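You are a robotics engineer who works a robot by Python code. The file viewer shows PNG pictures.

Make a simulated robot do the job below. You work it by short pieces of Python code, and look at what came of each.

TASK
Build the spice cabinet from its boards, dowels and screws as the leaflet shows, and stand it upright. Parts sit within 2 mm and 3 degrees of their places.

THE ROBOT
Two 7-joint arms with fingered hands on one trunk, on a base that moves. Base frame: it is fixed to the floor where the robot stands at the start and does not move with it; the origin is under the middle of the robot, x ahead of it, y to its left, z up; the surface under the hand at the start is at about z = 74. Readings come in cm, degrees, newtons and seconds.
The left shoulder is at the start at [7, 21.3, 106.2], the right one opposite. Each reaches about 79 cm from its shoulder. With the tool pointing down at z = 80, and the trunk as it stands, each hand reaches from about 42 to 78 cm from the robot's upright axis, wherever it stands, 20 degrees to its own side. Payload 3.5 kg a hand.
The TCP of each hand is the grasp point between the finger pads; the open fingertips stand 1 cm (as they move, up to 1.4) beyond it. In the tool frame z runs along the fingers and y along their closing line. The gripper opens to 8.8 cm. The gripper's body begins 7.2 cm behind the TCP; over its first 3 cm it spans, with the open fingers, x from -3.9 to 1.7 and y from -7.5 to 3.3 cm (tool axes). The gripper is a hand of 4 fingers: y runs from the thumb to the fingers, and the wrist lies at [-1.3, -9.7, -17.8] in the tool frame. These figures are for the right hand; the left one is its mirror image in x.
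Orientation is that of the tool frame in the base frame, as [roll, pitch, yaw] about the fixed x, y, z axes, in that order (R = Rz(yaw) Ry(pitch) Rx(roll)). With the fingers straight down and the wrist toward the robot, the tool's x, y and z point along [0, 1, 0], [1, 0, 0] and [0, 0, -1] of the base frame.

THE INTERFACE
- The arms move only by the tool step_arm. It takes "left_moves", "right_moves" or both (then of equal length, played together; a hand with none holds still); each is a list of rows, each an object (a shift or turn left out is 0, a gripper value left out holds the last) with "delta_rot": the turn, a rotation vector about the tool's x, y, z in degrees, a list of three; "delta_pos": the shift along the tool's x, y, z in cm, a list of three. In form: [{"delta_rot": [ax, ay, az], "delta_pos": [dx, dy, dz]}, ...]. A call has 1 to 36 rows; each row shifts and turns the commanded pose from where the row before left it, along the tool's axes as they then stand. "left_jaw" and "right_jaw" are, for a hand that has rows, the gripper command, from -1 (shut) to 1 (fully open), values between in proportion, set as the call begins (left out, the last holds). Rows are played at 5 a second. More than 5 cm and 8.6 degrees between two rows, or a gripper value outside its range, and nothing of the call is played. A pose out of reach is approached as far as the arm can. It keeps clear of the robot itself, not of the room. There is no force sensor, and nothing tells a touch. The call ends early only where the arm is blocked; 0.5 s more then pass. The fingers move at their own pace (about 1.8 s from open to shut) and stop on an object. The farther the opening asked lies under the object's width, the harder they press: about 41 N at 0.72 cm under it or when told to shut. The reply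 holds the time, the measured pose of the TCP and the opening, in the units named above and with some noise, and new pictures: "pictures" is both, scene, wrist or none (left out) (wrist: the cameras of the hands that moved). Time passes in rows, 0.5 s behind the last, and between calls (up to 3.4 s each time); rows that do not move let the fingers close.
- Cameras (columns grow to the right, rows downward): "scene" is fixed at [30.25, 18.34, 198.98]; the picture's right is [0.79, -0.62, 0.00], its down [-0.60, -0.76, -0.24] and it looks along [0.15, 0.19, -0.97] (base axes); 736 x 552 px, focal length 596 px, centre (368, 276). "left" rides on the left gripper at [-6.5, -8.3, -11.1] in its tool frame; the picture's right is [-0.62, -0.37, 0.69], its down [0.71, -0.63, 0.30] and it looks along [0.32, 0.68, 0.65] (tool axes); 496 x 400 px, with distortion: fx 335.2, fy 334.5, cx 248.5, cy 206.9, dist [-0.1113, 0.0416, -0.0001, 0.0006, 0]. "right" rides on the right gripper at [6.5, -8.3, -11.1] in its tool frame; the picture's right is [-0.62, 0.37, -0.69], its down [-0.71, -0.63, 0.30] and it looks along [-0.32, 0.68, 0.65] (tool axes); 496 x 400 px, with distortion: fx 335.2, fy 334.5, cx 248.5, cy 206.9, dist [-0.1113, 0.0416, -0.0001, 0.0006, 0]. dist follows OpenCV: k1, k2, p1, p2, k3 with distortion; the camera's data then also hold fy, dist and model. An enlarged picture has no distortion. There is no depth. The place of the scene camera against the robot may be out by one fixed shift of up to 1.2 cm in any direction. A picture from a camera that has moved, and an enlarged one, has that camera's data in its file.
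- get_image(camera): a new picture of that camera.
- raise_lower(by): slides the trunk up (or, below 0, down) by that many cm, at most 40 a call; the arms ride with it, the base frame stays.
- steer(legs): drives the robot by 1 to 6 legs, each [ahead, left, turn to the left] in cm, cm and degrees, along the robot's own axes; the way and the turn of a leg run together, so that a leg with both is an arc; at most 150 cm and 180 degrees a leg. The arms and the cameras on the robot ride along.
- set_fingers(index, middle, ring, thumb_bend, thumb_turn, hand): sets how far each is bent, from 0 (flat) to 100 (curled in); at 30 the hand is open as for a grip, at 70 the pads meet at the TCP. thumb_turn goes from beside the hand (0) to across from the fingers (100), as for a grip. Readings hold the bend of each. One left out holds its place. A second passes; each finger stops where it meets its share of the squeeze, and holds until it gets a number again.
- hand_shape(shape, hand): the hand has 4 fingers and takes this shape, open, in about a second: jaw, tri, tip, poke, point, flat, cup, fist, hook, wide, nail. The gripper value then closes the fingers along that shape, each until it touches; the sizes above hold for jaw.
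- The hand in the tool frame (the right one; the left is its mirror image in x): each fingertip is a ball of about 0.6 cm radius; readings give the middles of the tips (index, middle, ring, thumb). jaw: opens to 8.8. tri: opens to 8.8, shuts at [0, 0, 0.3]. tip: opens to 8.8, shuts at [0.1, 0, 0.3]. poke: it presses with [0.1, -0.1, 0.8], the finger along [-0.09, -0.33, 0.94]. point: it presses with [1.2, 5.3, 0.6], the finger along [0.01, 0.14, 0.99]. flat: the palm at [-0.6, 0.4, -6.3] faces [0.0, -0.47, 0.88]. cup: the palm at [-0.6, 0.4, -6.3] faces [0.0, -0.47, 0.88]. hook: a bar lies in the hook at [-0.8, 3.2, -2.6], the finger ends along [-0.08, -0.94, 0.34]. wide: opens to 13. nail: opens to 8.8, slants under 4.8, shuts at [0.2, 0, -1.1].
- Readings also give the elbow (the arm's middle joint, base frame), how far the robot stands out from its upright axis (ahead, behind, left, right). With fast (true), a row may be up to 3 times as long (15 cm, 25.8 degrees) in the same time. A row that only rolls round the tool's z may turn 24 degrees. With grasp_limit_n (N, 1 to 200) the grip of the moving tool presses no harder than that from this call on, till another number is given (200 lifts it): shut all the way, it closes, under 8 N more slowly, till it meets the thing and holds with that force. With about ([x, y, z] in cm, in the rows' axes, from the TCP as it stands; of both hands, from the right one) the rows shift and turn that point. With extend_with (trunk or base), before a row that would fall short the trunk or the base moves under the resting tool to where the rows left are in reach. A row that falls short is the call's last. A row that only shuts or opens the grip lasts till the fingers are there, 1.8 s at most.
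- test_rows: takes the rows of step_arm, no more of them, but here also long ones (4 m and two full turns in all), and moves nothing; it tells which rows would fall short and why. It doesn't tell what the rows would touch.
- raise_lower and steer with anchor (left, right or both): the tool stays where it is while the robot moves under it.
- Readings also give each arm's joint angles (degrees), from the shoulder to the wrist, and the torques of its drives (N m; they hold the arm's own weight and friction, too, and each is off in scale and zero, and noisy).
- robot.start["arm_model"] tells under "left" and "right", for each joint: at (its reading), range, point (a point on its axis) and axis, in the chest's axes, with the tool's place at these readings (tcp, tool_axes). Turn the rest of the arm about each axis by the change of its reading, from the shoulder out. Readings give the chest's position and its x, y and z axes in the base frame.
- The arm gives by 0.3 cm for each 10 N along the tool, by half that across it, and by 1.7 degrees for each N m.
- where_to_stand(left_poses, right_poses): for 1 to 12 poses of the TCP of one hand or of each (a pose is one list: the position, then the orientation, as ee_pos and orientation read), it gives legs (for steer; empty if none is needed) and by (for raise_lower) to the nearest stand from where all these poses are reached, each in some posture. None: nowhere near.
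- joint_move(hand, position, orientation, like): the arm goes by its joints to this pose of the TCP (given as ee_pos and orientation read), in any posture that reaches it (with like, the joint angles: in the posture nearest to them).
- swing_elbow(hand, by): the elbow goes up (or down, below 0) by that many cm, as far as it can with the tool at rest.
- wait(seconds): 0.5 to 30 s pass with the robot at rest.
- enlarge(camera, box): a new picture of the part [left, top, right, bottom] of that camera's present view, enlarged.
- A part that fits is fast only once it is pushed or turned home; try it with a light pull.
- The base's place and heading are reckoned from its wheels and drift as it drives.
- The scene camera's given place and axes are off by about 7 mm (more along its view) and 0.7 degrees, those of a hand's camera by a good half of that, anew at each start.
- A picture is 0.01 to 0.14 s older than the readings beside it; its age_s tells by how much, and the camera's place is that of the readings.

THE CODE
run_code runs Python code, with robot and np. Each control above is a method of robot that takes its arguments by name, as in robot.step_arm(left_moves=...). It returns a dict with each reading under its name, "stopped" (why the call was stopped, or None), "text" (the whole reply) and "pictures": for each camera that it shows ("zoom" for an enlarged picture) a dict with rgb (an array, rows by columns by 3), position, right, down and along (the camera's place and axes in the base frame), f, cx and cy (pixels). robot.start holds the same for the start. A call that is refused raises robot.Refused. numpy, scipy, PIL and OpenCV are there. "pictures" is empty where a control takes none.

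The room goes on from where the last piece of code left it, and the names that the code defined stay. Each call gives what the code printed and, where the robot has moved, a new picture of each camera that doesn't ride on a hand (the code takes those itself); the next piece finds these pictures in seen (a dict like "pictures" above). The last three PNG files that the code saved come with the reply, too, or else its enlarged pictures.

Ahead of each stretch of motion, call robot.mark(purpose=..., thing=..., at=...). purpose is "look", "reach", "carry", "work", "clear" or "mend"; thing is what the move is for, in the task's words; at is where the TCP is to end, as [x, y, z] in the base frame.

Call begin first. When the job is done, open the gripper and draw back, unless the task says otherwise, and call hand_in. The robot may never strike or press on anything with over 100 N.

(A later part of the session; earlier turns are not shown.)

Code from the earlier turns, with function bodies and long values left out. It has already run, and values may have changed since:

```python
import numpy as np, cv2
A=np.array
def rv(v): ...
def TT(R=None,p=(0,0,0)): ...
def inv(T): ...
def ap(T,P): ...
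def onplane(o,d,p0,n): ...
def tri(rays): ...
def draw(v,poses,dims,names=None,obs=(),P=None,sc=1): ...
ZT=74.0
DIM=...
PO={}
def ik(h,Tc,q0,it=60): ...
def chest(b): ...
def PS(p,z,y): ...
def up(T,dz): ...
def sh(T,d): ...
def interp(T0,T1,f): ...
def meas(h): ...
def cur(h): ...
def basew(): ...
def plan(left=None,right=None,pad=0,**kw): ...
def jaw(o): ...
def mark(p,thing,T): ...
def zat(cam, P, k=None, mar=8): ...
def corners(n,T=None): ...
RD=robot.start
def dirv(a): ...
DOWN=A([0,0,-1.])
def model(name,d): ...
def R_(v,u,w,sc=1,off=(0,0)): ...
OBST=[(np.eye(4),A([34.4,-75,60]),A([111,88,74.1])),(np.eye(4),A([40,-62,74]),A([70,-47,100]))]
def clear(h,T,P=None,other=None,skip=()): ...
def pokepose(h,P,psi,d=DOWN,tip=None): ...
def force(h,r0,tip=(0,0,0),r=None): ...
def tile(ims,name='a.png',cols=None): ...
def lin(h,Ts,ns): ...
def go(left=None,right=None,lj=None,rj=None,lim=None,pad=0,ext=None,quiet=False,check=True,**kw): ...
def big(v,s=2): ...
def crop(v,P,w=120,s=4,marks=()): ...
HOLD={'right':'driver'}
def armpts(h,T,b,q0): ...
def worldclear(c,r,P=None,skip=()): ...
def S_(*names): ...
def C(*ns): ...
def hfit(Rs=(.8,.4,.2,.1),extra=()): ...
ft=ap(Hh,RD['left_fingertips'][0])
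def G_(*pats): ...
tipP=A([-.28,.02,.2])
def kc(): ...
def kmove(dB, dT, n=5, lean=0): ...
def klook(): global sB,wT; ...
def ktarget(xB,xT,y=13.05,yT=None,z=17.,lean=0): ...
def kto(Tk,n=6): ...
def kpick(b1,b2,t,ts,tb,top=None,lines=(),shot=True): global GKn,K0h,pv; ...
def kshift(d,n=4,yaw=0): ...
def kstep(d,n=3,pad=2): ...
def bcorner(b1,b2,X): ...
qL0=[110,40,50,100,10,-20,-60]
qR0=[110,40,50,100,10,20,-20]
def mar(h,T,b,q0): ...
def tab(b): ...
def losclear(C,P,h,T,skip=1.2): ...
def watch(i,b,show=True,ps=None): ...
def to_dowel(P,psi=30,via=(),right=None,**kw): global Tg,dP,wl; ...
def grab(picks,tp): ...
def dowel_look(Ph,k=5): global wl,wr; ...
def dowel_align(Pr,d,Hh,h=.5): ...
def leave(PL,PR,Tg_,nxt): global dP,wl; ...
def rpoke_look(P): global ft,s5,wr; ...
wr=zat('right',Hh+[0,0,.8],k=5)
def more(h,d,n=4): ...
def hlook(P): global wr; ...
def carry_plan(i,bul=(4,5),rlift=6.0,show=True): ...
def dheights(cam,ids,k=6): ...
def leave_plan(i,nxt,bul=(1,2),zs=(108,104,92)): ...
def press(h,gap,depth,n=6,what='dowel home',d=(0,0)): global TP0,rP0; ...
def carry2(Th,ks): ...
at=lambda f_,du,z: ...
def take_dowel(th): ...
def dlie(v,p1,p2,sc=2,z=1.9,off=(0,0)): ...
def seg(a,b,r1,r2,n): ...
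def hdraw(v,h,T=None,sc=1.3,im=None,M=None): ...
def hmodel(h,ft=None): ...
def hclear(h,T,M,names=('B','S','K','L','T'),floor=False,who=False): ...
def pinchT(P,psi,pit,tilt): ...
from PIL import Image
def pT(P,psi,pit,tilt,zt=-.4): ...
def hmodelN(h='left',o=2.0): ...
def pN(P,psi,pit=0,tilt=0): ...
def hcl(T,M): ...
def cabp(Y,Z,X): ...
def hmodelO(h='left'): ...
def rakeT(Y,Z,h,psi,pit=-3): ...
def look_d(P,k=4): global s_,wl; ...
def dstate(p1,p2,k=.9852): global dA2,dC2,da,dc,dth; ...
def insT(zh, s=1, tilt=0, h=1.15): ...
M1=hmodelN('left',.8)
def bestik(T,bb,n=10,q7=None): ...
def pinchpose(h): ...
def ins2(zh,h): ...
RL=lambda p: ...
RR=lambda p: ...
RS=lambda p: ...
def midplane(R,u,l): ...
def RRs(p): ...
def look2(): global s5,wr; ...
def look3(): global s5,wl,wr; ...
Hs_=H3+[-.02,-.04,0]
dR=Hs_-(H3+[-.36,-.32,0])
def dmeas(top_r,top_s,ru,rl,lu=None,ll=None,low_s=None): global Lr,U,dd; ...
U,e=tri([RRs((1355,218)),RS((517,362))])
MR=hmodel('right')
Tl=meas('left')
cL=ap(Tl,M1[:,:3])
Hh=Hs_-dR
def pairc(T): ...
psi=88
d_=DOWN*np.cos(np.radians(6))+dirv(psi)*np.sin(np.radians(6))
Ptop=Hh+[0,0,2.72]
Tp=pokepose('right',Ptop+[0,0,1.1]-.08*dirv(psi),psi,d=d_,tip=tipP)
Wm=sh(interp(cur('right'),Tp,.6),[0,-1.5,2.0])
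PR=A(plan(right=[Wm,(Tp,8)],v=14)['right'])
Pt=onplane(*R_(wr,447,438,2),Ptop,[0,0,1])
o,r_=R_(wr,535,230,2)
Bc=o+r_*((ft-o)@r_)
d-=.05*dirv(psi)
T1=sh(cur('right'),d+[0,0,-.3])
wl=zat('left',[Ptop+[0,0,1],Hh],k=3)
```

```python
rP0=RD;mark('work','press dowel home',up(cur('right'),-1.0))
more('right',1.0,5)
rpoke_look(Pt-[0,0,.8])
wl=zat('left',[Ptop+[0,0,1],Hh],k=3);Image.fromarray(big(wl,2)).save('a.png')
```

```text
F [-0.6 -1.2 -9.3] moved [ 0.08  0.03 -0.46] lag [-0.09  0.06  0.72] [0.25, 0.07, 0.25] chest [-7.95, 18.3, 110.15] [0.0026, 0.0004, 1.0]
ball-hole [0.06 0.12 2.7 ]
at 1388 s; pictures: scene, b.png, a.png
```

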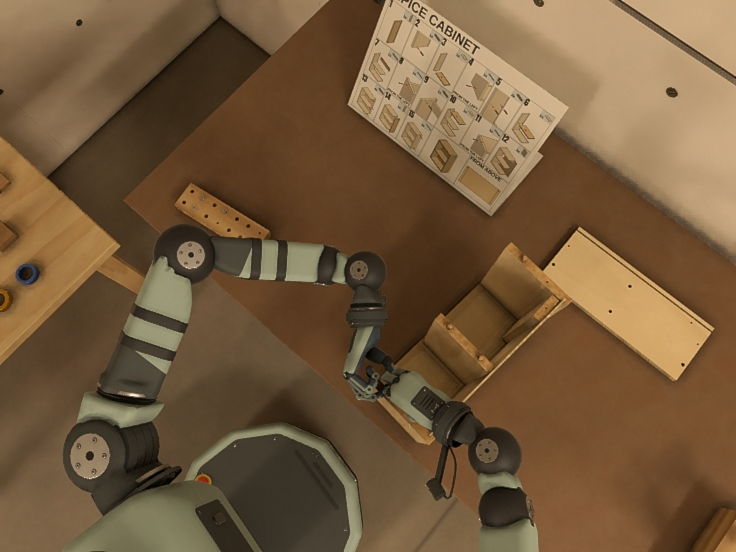

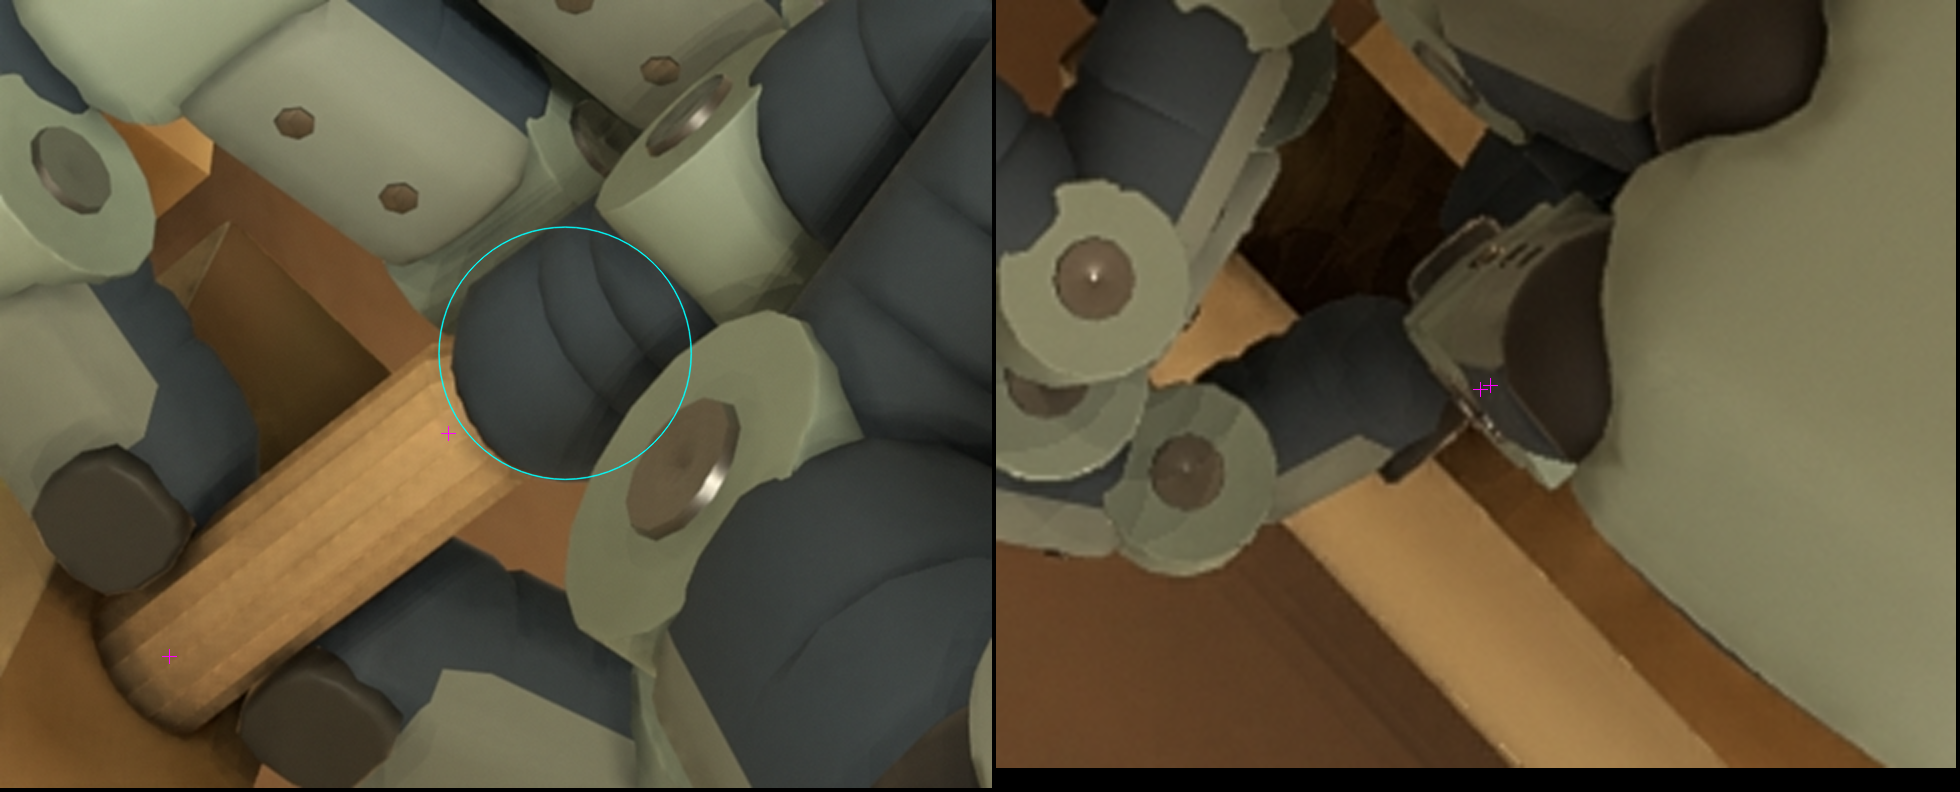

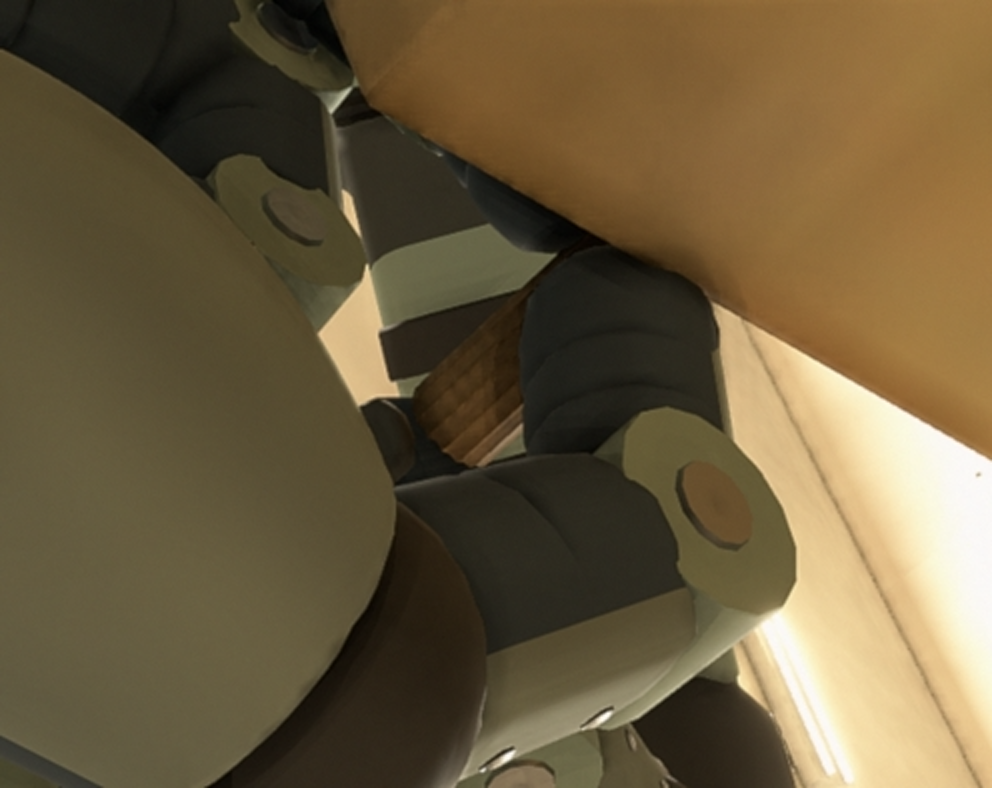

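```python
more('right',1.0,5)
rpoke_look(Pt-[0,0,1.0])
wl=zat('left',[Ptop+[0,0,1],Hh],k=3);Image.fromarray(big(wl,2)).save('a.png')
```

```text
F [  0.4  -1.2 -20.4] moved [ 0.06 -0.04 -0.4 ] lag [-0.03  0.02  1.32] [0.21, 0.06, 0.3] chest [-7.99, 18.24, 110.05] [0.0017, 0.0002, 1.0]
ball-hole [0.26 0.13 2.28]
at 1390 s; pictures: scene, b.png, a.png
```

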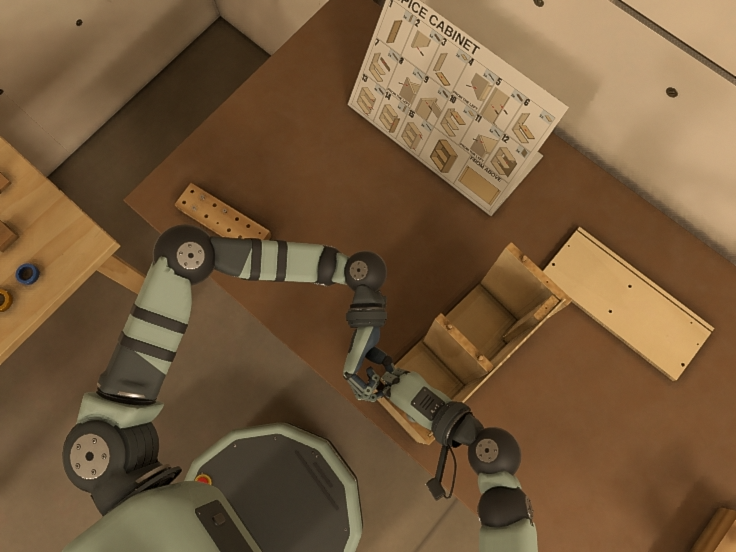

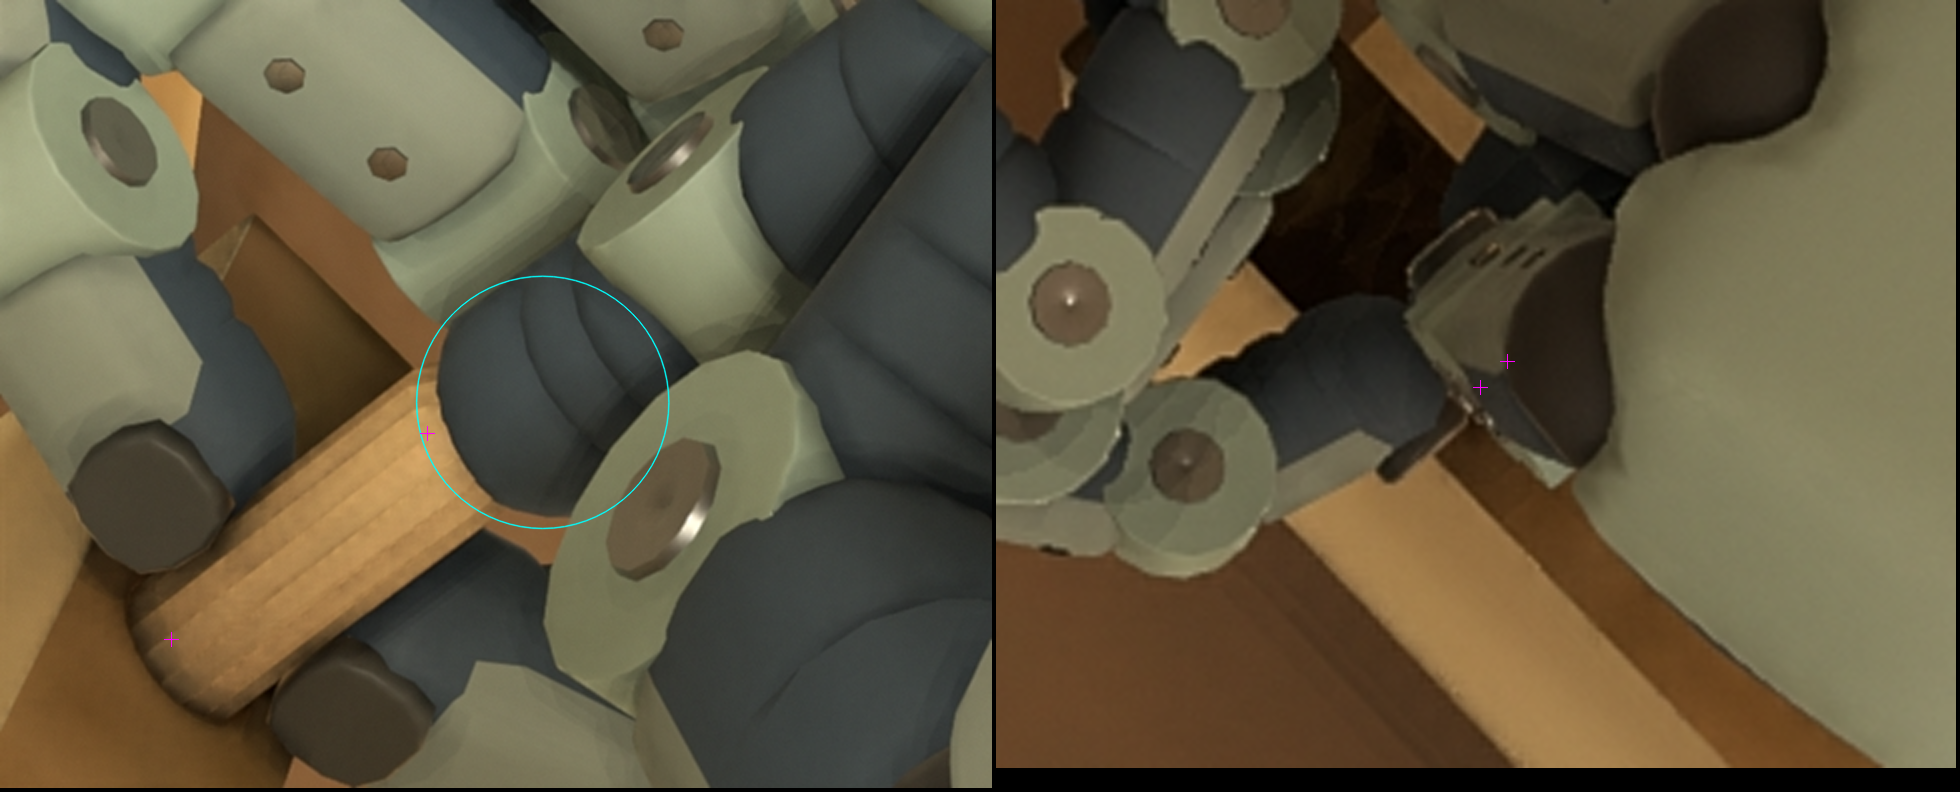

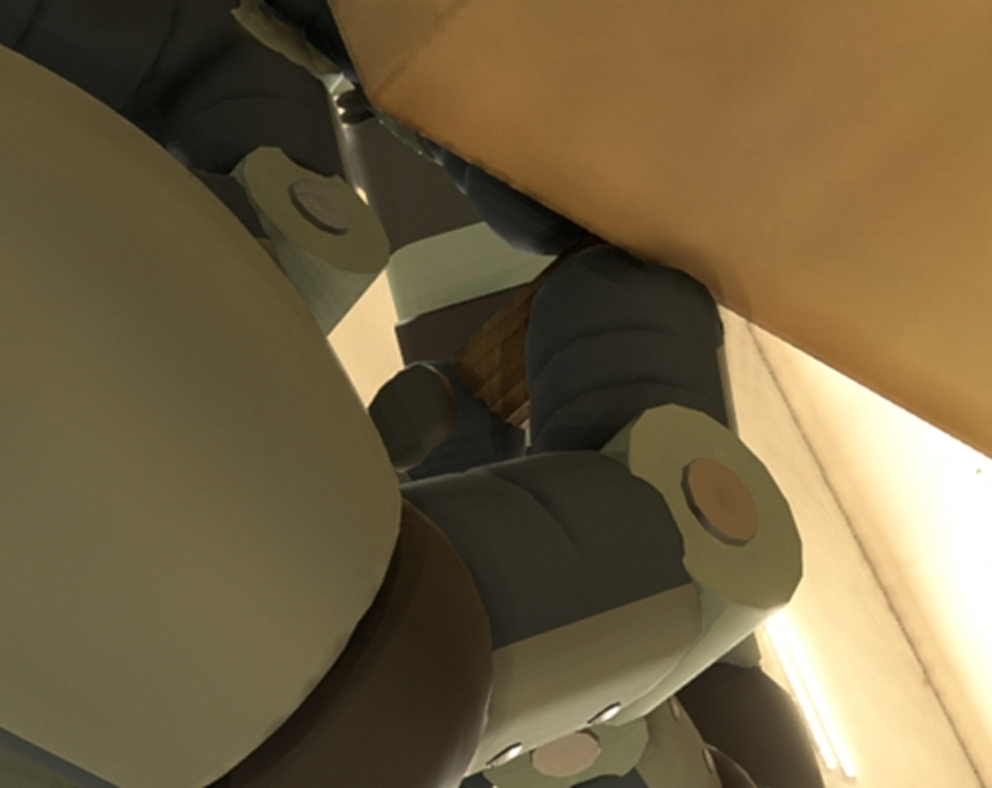

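```python
T0=cur('left');Tb=sh(T0,[1.0,7,.8]);mark('clear','dowel',Tb)
go(left=lin('left',[T0,sh(T0,[.2,1.2,.25]),Tb],[3,2,4]),lj=jaw(2.6),quiet=True)
mark('work','press dowel home',up(cur('right'),-2.6))
more('right',1.4,5)
rpoke_look(Pt-[0,0,1.4])
```

```text
F [ -0.5   0.8 -33.6] moved [-0.07  0.04 -0.67] lag [-0.14 -0.13  1.91] [0.08, 0.45, 0.44] chest [-8.08, 18.11, 109.84] [0.0003, -0.0006, 1.0]
ball-hole [0.13 0.36 1.53]
at 1396 s; pictures: scene, b.png
```

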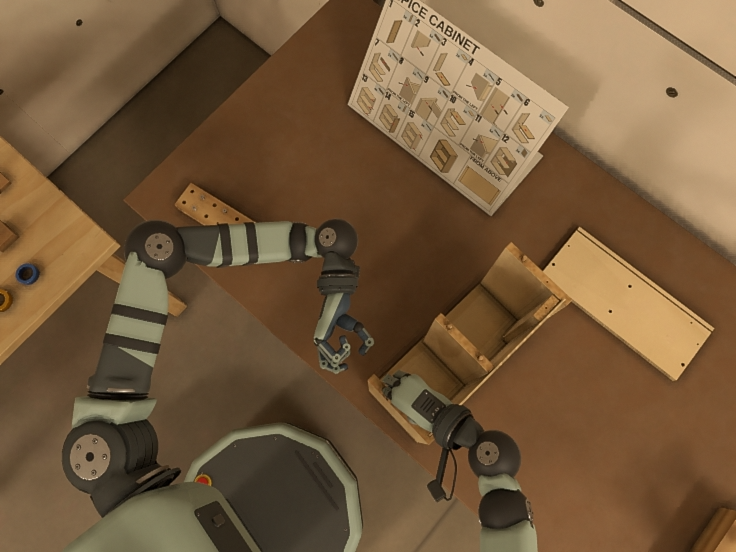

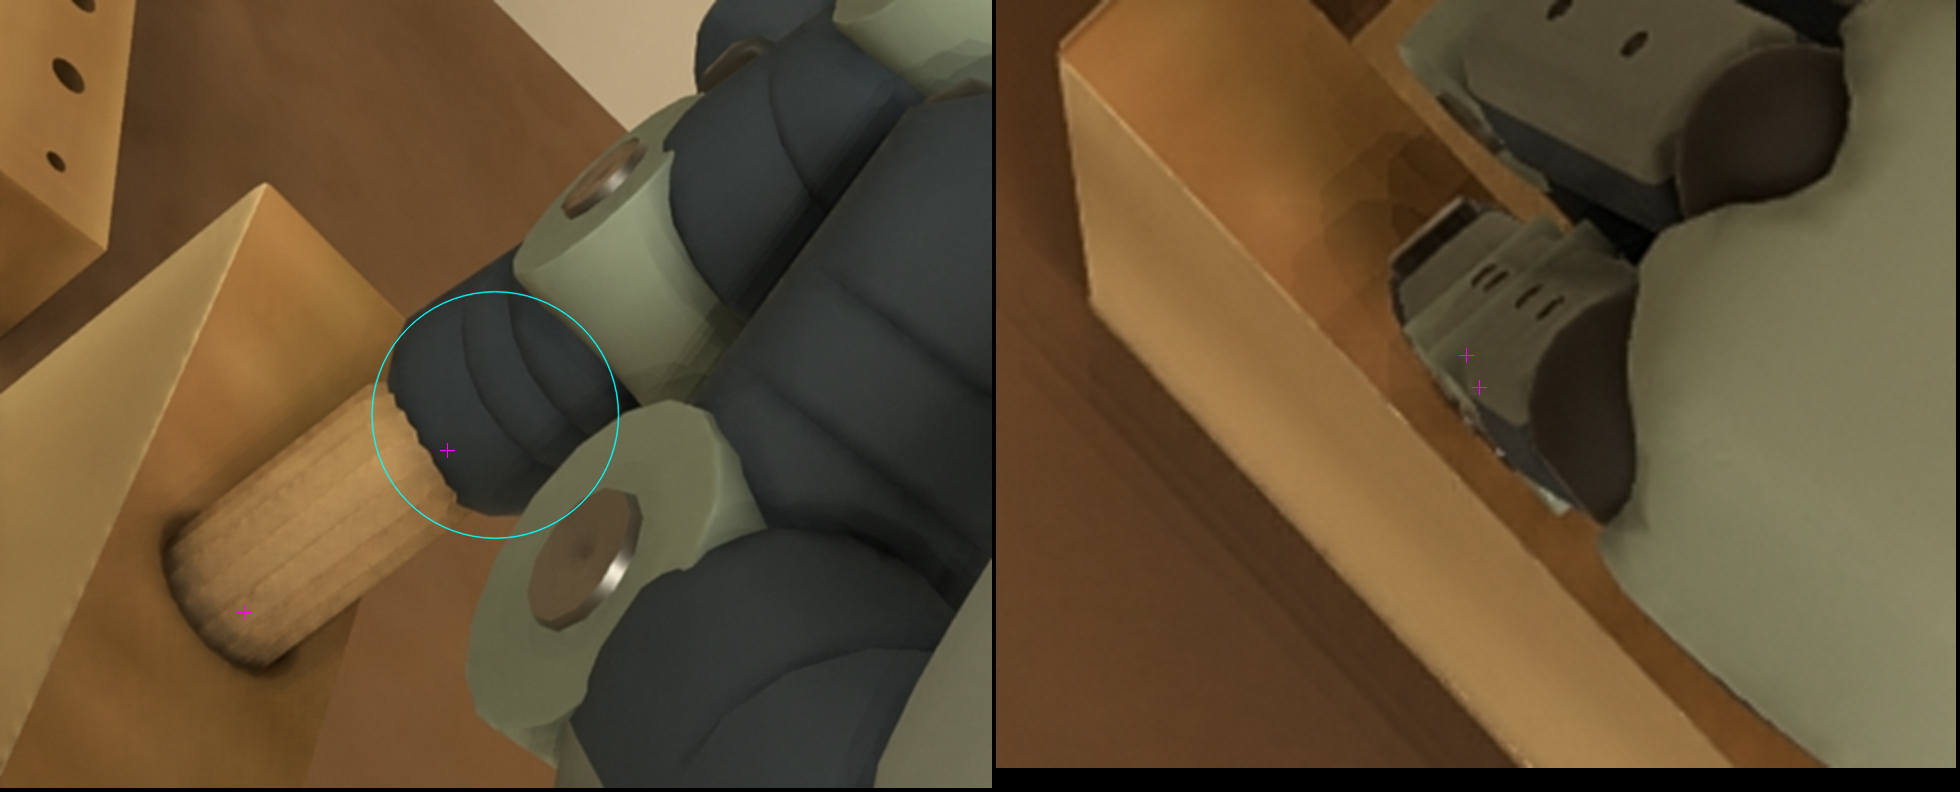

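```python
m0=meas('right');go(right=lin('right',[sh(cur('right'),-.3*dirv(psi)+[0,0,-1.25])],[5]),pad=1,quiet=True);m=meas('right')
print('F',force('right',rP0),'moved',(m[:3,3]-m0[:3,3]).round(2),'lag',(m[:3,3]-cur('right')[:3,3]).round(2),RD['right_fingertips'][0])
rpoke_look(Pt-[0,0,1.72])
```

```text
F [ -0.7  -3.5 -32.1] moved [ 0.26 -0.   -1.45] lag [0.14 0.16 1.71] [0.12, 0.64, 0.38]
ball-hole [0.42 0.55 0.29]
at 1397 s; pictures: scene, b.png
```

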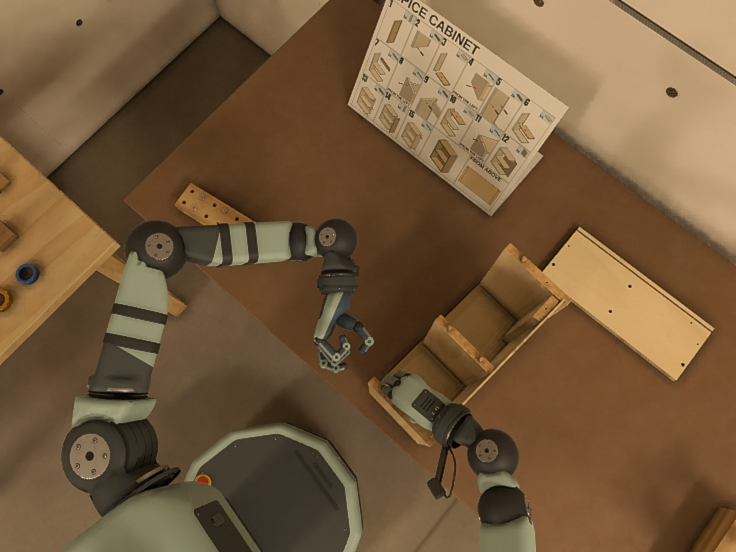

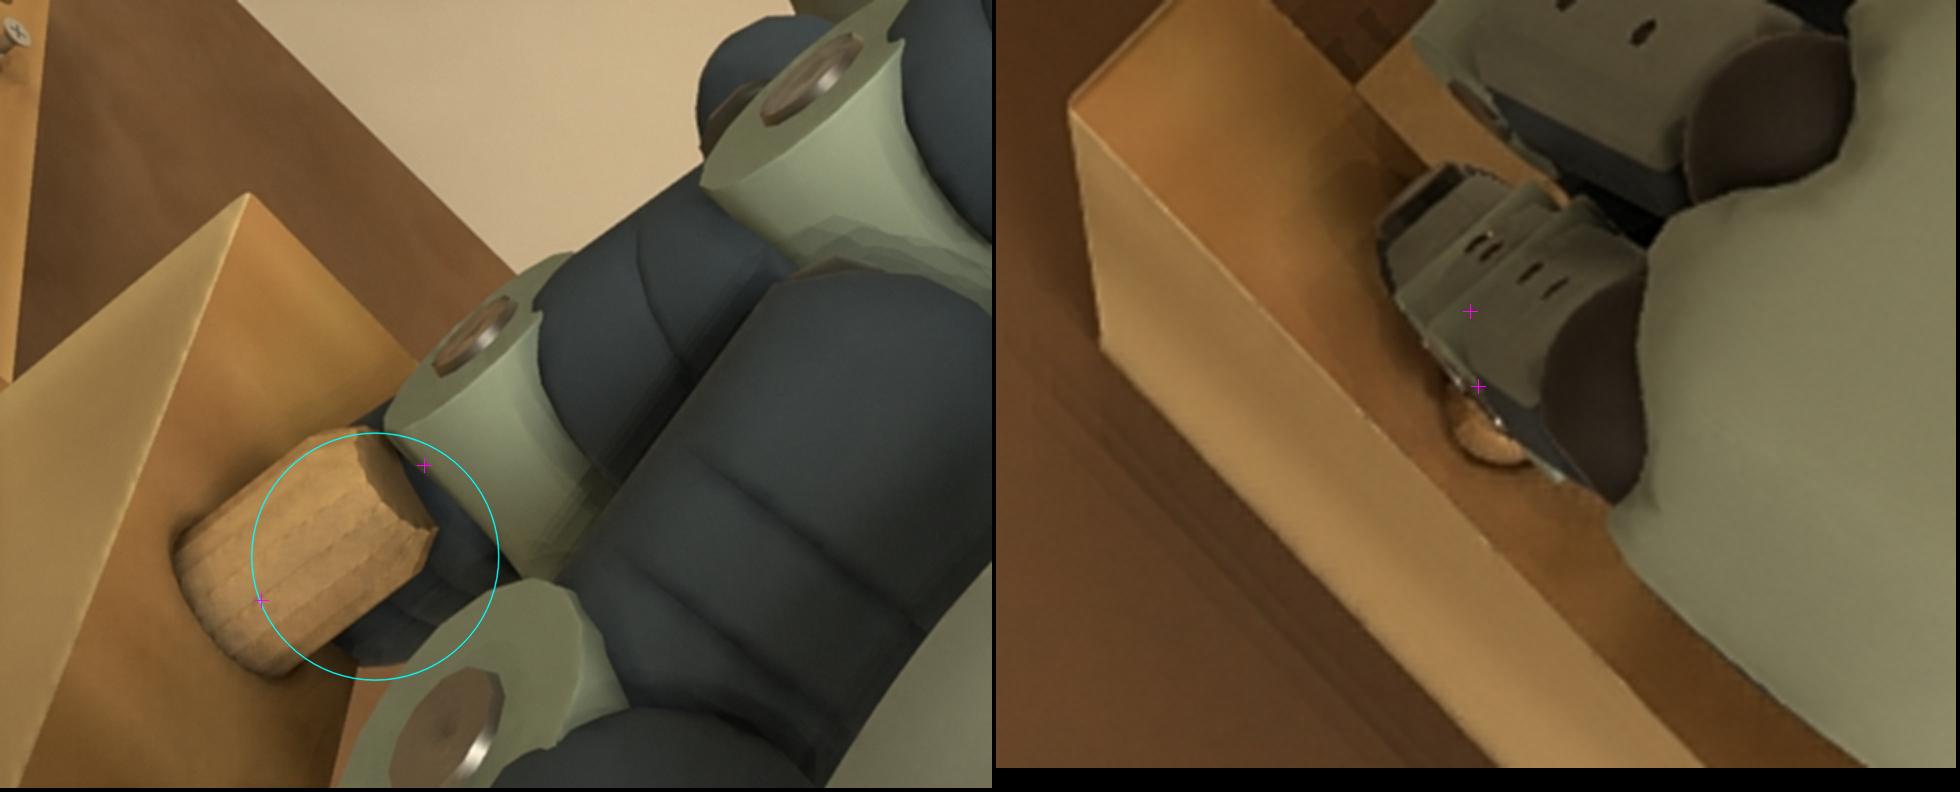

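```python
T0=cur('right');Tu=sh(T0,[0,-.5,6.5]);mark('clear','dowel',Tu)
go(right=lin('right',[sh(T0,[0,.5,1.8]),sh(T0,[0,.5,3.6]),Tu],[2,2,2]))
wr=zat('right',Hh+[0,0,.5],k=6);tile([crop(wr,Hh+[0,0,.5],w=150,s=3,marks=[Hh+[0,0,z] for z in(0,1)])],'b.png')
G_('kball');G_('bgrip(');S_('kball','bgrip','lgrip','boardclear','cabT','drive','pre_drive','drivecheck','relocate','hfit','msfit','Tpose','Kpose')
print(OBST)
```

```text
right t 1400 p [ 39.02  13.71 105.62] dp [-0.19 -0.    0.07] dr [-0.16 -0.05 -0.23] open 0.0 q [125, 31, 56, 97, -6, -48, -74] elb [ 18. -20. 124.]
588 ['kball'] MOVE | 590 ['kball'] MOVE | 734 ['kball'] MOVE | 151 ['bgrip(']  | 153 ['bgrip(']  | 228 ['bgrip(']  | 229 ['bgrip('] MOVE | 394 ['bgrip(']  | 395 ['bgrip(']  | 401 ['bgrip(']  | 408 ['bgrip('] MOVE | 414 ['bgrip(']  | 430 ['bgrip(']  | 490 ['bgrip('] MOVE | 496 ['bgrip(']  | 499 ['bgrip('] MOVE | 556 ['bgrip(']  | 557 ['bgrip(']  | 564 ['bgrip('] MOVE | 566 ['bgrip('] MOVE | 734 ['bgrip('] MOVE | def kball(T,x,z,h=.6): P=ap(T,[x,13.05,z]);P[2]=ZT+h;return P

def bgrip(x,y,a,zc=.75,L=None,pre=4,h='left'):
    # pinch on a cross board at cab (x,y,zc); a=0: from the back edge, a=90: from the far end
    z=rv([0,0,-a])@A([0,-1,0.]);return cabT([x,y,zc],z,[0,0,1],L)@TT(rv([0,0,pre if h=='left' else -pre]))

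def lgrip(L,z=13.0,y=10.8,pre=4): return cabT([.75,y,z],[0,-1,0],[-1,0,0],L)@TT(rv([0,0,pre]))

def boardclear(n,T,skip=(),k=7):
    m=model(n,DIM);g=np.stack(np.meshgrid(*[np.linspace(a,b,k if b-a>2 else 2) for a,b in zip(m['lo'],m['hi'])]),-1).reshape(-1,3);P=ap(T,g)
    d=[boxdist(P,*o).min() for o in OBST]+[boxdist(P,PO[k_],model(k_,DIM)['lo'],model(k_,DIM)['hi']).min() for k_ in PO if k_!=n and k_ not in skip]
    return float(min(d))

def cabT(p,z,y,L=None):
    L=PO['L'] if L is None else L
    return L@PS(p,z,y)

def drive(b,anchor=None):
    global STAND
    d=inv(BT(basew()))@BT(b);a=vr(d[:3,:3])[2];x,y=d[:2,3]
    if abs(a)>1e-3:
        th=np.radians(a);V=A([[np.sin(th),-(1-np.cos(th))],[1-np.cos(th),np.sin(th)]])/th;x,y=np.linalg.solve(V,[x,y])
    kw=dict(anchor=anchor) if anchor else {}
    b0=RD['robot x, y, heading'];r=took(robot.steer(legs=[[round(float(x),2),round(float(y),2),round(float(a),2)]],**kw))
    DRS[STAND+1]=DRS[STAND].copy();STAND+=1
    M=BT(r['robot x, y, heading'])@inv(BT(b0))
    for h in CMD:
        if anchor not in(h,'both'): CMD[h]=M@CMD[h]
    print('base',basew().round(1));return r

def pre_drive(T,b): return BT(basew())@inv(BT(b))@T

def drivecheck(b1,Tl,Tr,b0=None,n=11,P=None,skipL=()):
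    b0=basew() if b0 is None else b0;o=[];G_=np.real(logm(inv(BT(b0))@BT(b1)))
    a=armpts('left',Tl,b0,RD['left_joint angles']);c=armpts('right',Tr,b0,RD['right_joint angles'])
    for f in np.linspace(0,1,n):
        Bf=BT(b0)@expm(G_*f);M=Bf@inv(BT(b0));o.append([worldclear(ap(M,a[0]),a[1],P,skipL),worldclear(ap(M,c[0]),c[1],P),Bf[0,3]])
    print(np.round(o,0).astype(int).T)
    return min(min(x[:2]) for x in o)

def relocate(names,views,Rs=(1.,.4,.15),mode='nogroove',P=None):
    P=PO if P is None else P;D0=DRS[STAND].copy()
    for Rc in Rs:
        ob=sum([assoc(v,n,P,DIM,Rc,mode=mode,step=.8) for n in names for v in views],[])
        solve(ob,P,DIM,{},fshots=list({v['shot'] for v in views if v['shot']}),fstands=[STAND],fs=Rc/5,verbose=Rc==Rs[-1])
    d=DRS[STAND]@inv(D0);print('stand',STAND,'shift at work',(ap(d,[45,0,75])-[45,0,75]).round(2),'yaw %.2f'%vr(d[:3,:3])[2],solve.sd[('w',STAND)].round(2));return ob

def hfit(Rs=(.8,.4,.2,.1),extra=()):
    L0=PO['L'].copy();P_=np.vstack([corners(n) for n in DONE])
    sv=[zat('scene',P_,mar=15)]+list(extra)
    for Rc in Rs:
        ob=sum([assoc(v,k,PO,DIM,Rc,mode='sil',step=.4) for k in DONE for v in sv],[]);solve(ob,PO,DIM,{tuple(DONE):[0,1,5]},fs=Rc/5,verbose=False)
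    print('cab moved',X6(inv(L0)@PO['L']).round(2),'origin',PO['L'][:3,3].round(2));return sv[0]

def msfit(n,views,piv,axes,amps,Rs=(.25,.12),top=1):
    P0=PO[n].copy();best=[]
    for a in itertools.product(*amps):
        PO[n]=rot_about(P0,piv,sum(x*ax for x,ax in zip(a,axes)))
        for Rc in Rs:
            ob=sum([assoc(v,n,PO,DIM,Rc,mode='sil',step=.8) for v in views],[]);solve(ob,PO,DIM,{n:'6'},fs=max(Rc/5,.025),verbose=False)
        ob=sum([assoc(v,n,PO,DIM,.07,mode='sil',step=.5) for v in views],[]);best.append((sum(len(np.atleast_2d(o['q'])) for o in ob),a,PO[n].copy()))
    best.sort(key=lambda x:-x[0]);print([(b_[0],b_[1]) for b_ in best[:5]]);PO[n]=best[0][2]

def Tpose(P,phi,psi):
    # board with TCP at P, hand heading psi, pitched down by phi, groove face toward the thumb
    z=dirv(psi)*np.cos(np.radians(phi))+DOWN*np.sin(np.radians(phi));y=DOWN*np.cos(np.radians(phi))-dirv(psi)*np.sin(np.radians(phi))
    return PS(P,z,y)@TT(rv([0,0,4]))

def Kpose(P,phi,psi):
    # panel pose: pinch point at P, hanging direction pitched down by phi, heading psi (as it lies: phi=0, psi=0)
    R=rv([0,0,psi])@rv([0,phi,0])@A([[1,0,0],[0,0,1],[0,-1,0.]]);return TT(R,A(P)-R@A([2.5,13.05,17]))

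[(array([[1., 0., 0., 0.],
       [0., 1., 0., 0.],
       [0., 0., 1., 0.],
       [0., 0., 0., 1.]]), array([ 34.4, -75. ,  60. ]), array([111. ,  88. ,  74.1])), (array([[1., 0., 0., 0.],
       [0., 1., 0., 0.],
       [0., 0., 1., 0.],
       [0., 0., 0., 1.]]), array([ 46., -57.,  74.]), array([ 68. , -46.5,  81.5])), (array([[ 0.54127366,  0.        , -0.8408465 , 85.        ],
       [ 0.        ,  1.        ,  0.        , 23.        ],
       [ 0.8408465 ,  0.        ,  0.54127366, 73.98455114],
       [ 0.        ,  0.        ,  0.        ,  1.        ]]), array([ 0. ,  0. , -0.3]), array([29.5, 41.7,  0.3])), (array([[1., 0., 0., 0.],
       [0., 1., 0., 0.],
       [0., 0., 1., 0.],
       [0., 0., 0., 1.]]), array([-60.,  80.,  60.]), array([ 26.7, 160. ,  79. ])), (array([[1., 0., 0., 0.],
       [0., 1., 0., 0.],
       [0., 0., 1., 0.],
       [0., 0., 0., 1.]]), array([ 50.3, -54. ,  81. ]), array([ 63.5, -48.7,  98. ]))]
at 1400 s; pictures: scene, b.png
```

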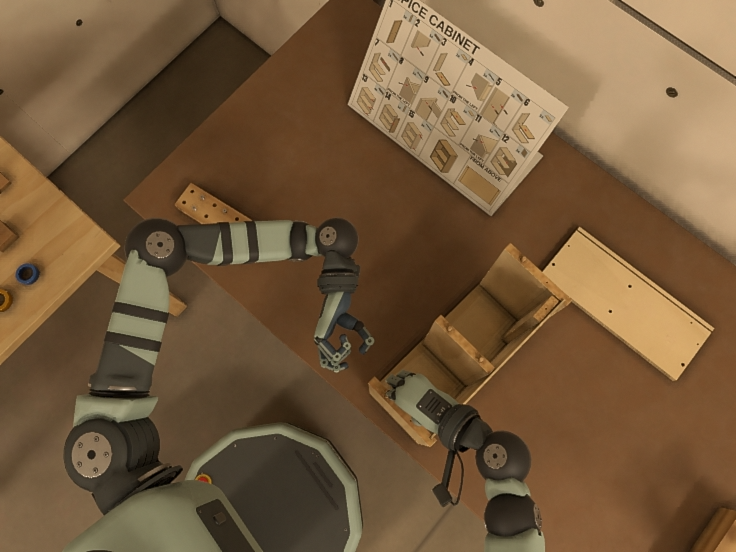

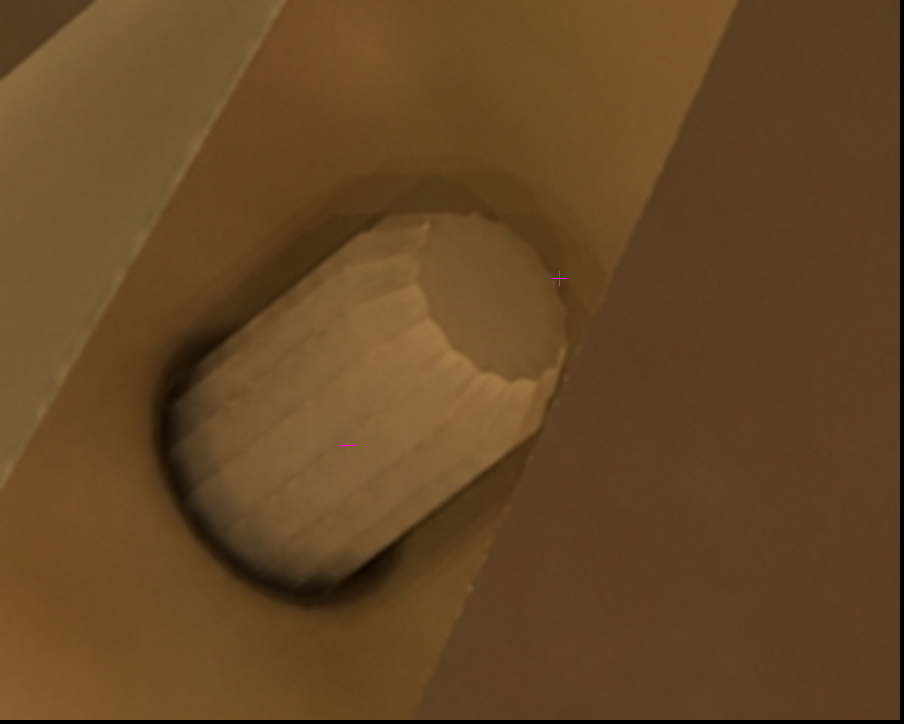

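```python
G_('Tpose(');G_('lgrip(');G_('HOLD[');print(HOLD); print(PO['R'].round(3)); print(model('R',DIM).keys(), model('R',DIM)['lo'],model('R',DIM)['hi']); print([(i,np.round(h_,2).tolist() if not isinstance(h_,(tuple,list)) else [np.round(x,2).tolist() for x in h_]) for i,h_ in enumerate(model('R',DIM)['holes'])])
s=hfit();LV=PO['L'].copy()
sR=zat('scene',corners('R'),mar=15);Image.fromarray(draw(sR,PO,DIM,['R'],sc=1.5)).save('a.png')
```

```text
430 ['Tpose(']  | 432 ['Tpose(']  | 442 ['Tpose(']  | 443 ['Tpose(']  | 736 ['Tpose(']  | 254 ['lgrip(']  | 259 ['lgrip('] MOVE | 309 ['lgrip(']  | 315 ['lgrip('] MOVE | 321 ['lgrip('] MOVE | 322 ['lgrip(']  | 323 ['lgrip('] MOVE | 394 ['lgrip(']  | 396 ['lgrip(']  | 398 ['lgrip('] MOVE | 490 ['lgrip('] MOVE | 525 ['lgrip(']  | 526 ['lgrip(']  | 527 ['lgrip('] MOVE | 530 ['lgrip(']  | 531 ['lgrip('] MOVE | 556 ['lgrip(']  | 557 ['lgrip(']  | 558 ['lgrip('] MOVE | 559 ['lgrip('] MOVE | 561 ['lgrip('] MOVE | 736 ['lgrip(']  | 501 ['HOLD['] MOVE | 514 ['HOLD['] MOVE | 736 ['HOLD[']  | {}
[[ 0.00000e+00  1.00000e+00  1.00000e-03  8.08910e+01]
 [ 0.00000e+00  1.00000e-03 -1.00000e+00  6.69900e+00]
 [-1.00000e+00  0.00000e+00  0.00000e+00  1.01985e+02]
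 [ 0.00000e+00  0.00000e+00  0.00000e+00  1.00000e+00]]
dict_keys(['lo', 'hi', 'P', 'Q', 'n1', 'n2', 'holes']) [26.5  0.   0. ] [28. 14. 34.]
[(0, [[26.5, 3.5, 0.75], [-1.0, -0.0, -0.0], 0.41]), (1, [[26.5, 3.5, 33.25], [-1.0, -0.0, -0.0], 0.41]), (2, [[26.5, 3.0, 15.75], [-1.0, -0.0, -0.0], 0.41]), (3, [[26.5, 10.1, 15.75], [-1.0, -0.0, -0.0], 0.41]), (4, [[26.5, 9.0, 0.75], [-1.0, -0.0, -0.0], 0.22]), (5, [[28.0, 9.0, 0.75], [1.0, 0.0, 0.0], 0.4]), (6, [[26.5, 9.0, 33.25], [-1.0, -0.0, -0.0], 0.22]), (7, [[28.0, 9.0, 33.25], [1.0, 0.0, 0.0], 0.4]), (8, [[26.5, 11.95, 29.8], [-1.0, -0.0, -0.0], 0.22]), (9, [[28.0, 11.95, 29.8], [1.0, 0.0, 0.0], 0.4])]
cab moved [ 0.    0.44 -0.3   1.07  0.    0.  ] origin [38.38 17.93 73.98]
at 1400 s; pictures: a.png
```

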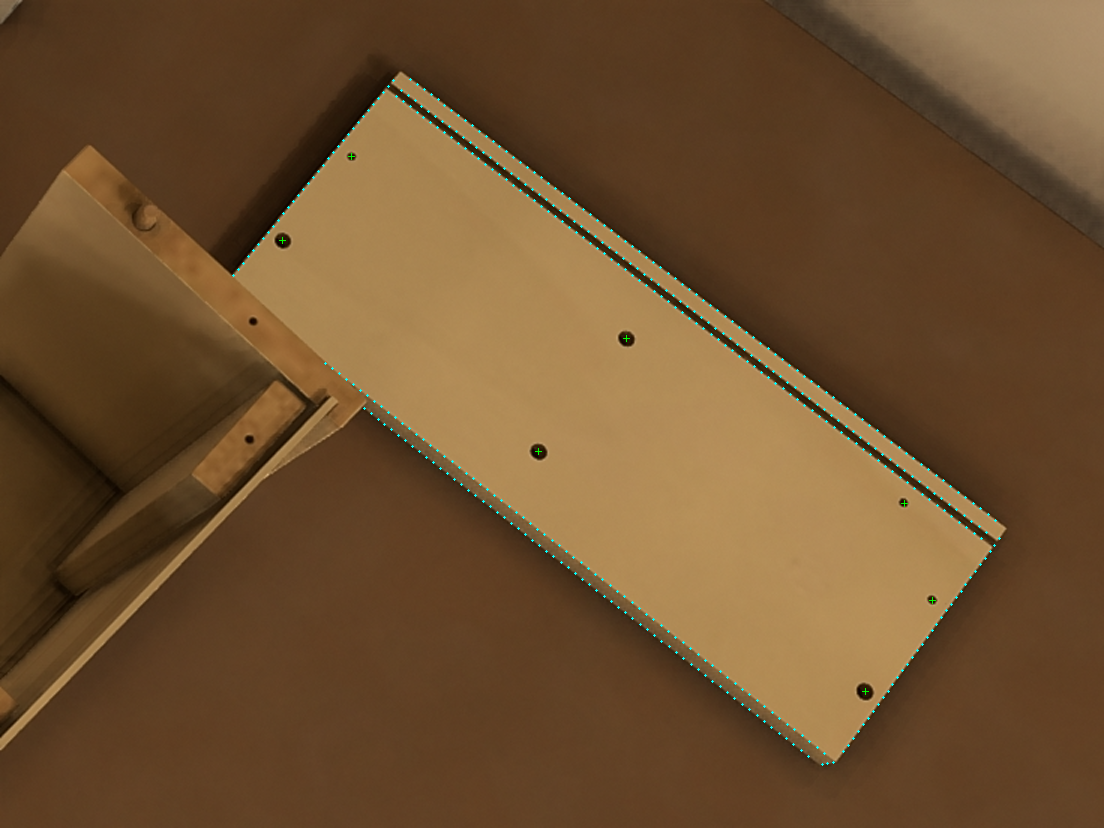

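```python
R0=PO['R'].copy();tipR=A([.15,.05,.27])
def rball(T,y,z,h=.6): P=ap(T,[27.25,y,z]);P[2]=ZT+h;return P
R1=sh(R0,[0,-8.6,0]);R2=sh(R1,[-51.5,0,0])
print(ap(LV,[[0,14,0],[0,14,34]]).round(1),ap(R2,[27,0,0]).round(1))
GR=PS([27.25,3.8,19.0],[0,1,0],[1,0,0])@TT(rv([0,0,4]))
def bik(h,T,bb,q0s):
    best=(-99,None)
    for q0 in q0s:
        q,e,m,_=ik(h,inv(chest(A(bb,float)))@T,q0,60)
        if m-10*e>best[0]: best=(round(float(m-10*e)),np.round(q).astype(int).tolist())
    return best
print('push/pull, right')
for bb in([14,-8,0,105],[14,-8,0,112],[14,-5,10,108],[14,-12,10,108],[14,-15,20,108],[12,-10,15,104]):
    o=[]
    for ps in(15,30,45):
        T=pokepose('right',rball(R0,7,-.7),ps,tip=tipR);o.append((ps,bik('right',T,bb,[qR0])[0],round(float(clear('right',T,skip=('R',))),1)))
    for ps in(0,15):
        o.append((ps,[bik('right',pokepose('right',rball(R1,14.7,17)-[d,0,0],ps,tip=tipR),bb,[qR0])[0] for d in(0,20,28)]))
    print(bb,o)
print('pinch, left')
QU=[[60,10,0,100,0,0,90],[40,20,30,100,-20,20,60],[80,10,-20,110,20,30,120],[30,0,60,90,0,0,0]]
for bb in([-15,-10,0,110],[-15,-10,-20,110],[-20,-20,0,110],[-15,-25,0,110],[-15,-35,0,110],[-20,-10,0,118],[-15,-20,-15,118],[-15,-30,0,120]):
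    print(bb,bik('left',R2@GR,bb,QU),bik('left',R2@GR@TT(None,[0,0,-7]),bb,QU)[0])
print('place, left')
QD=[qL0,[80,40,80,90,-30,-60,-100],[60,40,80,100,30,-30,-60],[60,60,60,100,0,40,-60]]
for bb in([-4.5,19,-11,110],[5,30,-20,110],[5,35,-30,110],[10,30,-20,110],[10,25,-10,110],[10,30,-20,120],[10,40,-40,115],[13,30,-30,105]):
    print(bb,bik('left',LV@GR,bb,QD),bik('left',up(LV,6)@GR,bb,QD)[0])
```

```text
[[37.2  4.  74. ]
 [71.1  1.1 74. ]] [29.4 -1.9 75. ]
push/pull, right
[14, -8, 0, 105] [(15, -36, -2.9), (30, -50, -1.5), (45, -60, -1.5), (0, [-13, 48, 29]), (15, [-17, 49, 30])]
[14, -8, 0, 112] [(15, -56, -2.9), (30, -64, -1.5), (45, -99, -1.5), (0, [-42, 46, 38]), (15, [-38, 49, 40])]
[14, -5, 10, 108] [(15, 16, -2.9), (30, 7, -1.5), (45, -16, -1.5), (0, [10, 40, 23]), (15, [-3, 43, 26])]
[14, -12, 10, 108] [(15, -21, -2.9), (30, -24, -1.5), (45, -44, -1.5), (0, [2, 44, 27]), (15, [-3, 44, 27])]
[14, -15, 20, 108] [(15, 1, -2.9), (30, 1, -1.5), (45, -8, -1.5), (0, [38, 37, 23]), (15, [35, 37, 21])]
[12, -10, 15, 104] [(15, 0, -2.9), (30, 1, -1.5), (45, -20, -1.5), (0, [23, 38, 21]), (15, [5, 40, 22])]
pinch, left
[-15, -10, 0, 110] (18, [51, -5, 78, 80, -8, 88, 91]) 16
[-15, -10, -20, 110] (15, [52, 16, 80, 98, -8, 100, 100]) 5
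[-20, -20, 0, 110] (34, [48, 11, 82, 90, -34, 80, 62]) 23
[-15, -25, 0, 110] (28, [60, 21, 68, 107, -11, 87, 96]) 17
[-15, -35, 0, 110] (29, [65, 35, 52, 115, -46, 77, 73]) 19
[-20, -10, 0, 118] (10, [45, -13, 77, 50, -11, 67, 89]) 13
[-15, -20, -15, 118] (28, [52, 19, 56, 92, -48, 87, 83]) 16
[-15, -30, 0, 120] (44, [52, 21, 56, 90, -38, 71, 84]) 29
place, left
[-4.5, 19, -11, 110] (23, [60, 13, 124, 32, -29, -83, -86]) 31
[5, 30, -20, 110] (31, [59, 32, 93, 74, -53, -44, -89]) 32
[5, 35, -30, 110] (30, [58, 40, 93, 80, -54, -38, -93]) 32
[10, 30, -20, 110] (32, [60, 37, 87, 90, -52, -37, -98]) 33
[10, 25, -10, 110] (33, [60, 30, 88, 84, -51, -43, -93]) 34
[10, 30, -20, 120] (30, [45, 28, 96, 71, -54, -53, -98]) 31
[10, 40, -40, 115] (27, [47, 45, 95, 88, -57, -34, -106]) 29
[13, 30, -30, 105] (31, [64, 57, 84, 113, -53, -26, -106]) 27
at 1400 s; pictures: none, as the robot has not moved
```

```python
def ppose(h,P,psi,lean=0):
    d_=DOWN*np.cos(np.radians(lean))+dirv(psi)*np.sin(np.radians(lean));return pokepose(h,P,psi,d=d_,tip=tipR if h=='right' else tipP)
PnoR={k:v for k,v in PO.items() if k!='R'}
def armcl(h,T,bb,q):
    a=armpts(h,T,A(bb,float),q);return round(float(worldclear(a[0],a[1],PnoR)),1)
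for ps in(-20,-35,-50,-65,-80):
    print(ps,[round(float(clear('left',ppose('left',rball(R0,7,-.7)+[0,dv,dz],ps),P=PnoR)),1) for dv,dz in((0,3),(-4,3),(-8.6,3))])
for bb in([14,0,0,105],[14,5,0,105],[14,10,-10,110],[10,15,-15,110],[14,0,-10,105],[14,-5,-10,110],[14,0,5,102],[14,5,5,102]):
    o=[]
    for ps in(-45,-60):
        Ts=[ppose('left',rball(R0,7,-.7)+[0,dv,0],ps) for dv in(0,-8.6)];r_=[bik('left',T,bb,[qL0]) for T in Ts];o.append((ps,[x[0] for x in r_],[armcl('left',up(T,2),bb,x[1]) for T,x in zip(Ts,r_)]))
    for ps,ln in((0,0),(0,15),(-10,15)):
        o.append((ps,ln,bik('right',ppose('right',rball(R1,14.7,17),ps,ln),bb,[qR0])[0]))
    print(bb,o)
for ps in(-15,0,15,30):
    print('pull clear',ps,[round(float(clear('right',ppose('right',rball(R1,14.7,17)+[-d,0,3],ps,8),P=PnoR)),1) for d in(0,15,30,45,51)])
```

```text
-20 [-3.3, -3.1, -2.7]
-35 [0.4, -0.8, -0.4]
-50 [1.3, 1.3, 1.3]
-65 [1.3, 1.3, 1.3]
-80 [0.0, 1.3, 1.3]
[14, 0, 0, 105] [(-45, [-12, -24], [-1.8, -4.4]), (-60, [-57, -71], [-1.5, -4.5]), (0, 0, -11), (0, 15, -2), (-10, 15, 1)]
[14, 5, 0, 105] [(-45, [-17, -30], [0.3, -3.9]), (-60, [-55, -86], [0.3, -3.6]), (0, 0, -12), (0, 15, -5), (-10, 15, 1)]
[14, 10, -10, 110] [(-45, [5, -17], [0.3, -4.5]), (-60, [-37, -68], [0.3, -4.5]), (0, 0, -59), (0, 15, -51), (-10, 15, -48)]
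numpy/linalg/_linalg.py:2431: RuntimeWarning: invalid value encountered in det
  r = _umath_linalg.det(a, signature=signature)
Traceback (most recent call last):
  File "code738", line 11, in <module>
    Ts=[ppose('left',rball(R0,7,-.7)+[0,dv,0],ps) for dv in(0,-8.6)];r_=[bik('left',T,bb,[qL0]) for T in Ts];o.append((ps,[x[0] for x in r_],[armcl('left',up(T,2),bb,x[1]) for T,x in zip(Ts,r_)]))
                                                                                                                                              ~~~~~^^^^^^^^^^^^^^^^^^^^^^^^
  File "code738", line 5, in armcl
    a=armpts(h,T,A(bb,float),q);return round(float(worldclear(a[0],a[1],PnoR)),1)
  File "code256", line 3, in armpts
    C=chest(b);q,e,m,P=ik(h,inv(C)@T,q0,40);P=ap(C,P);s,el,w=P[1],P[3],P[5]
                       ~~^^^^^^^^^^^^^^^^^^
  File "code68", line 2, in vr
    def vr(R): return np.degrees(Rot.from_matrix(R).as_rotvec())
                                 ~~~~~~~~~~~~~~~^^^
numpy.linalg.LinAlgError: SVD did not converge
at 1400 s; pictures: none, as the robot has not moved
```

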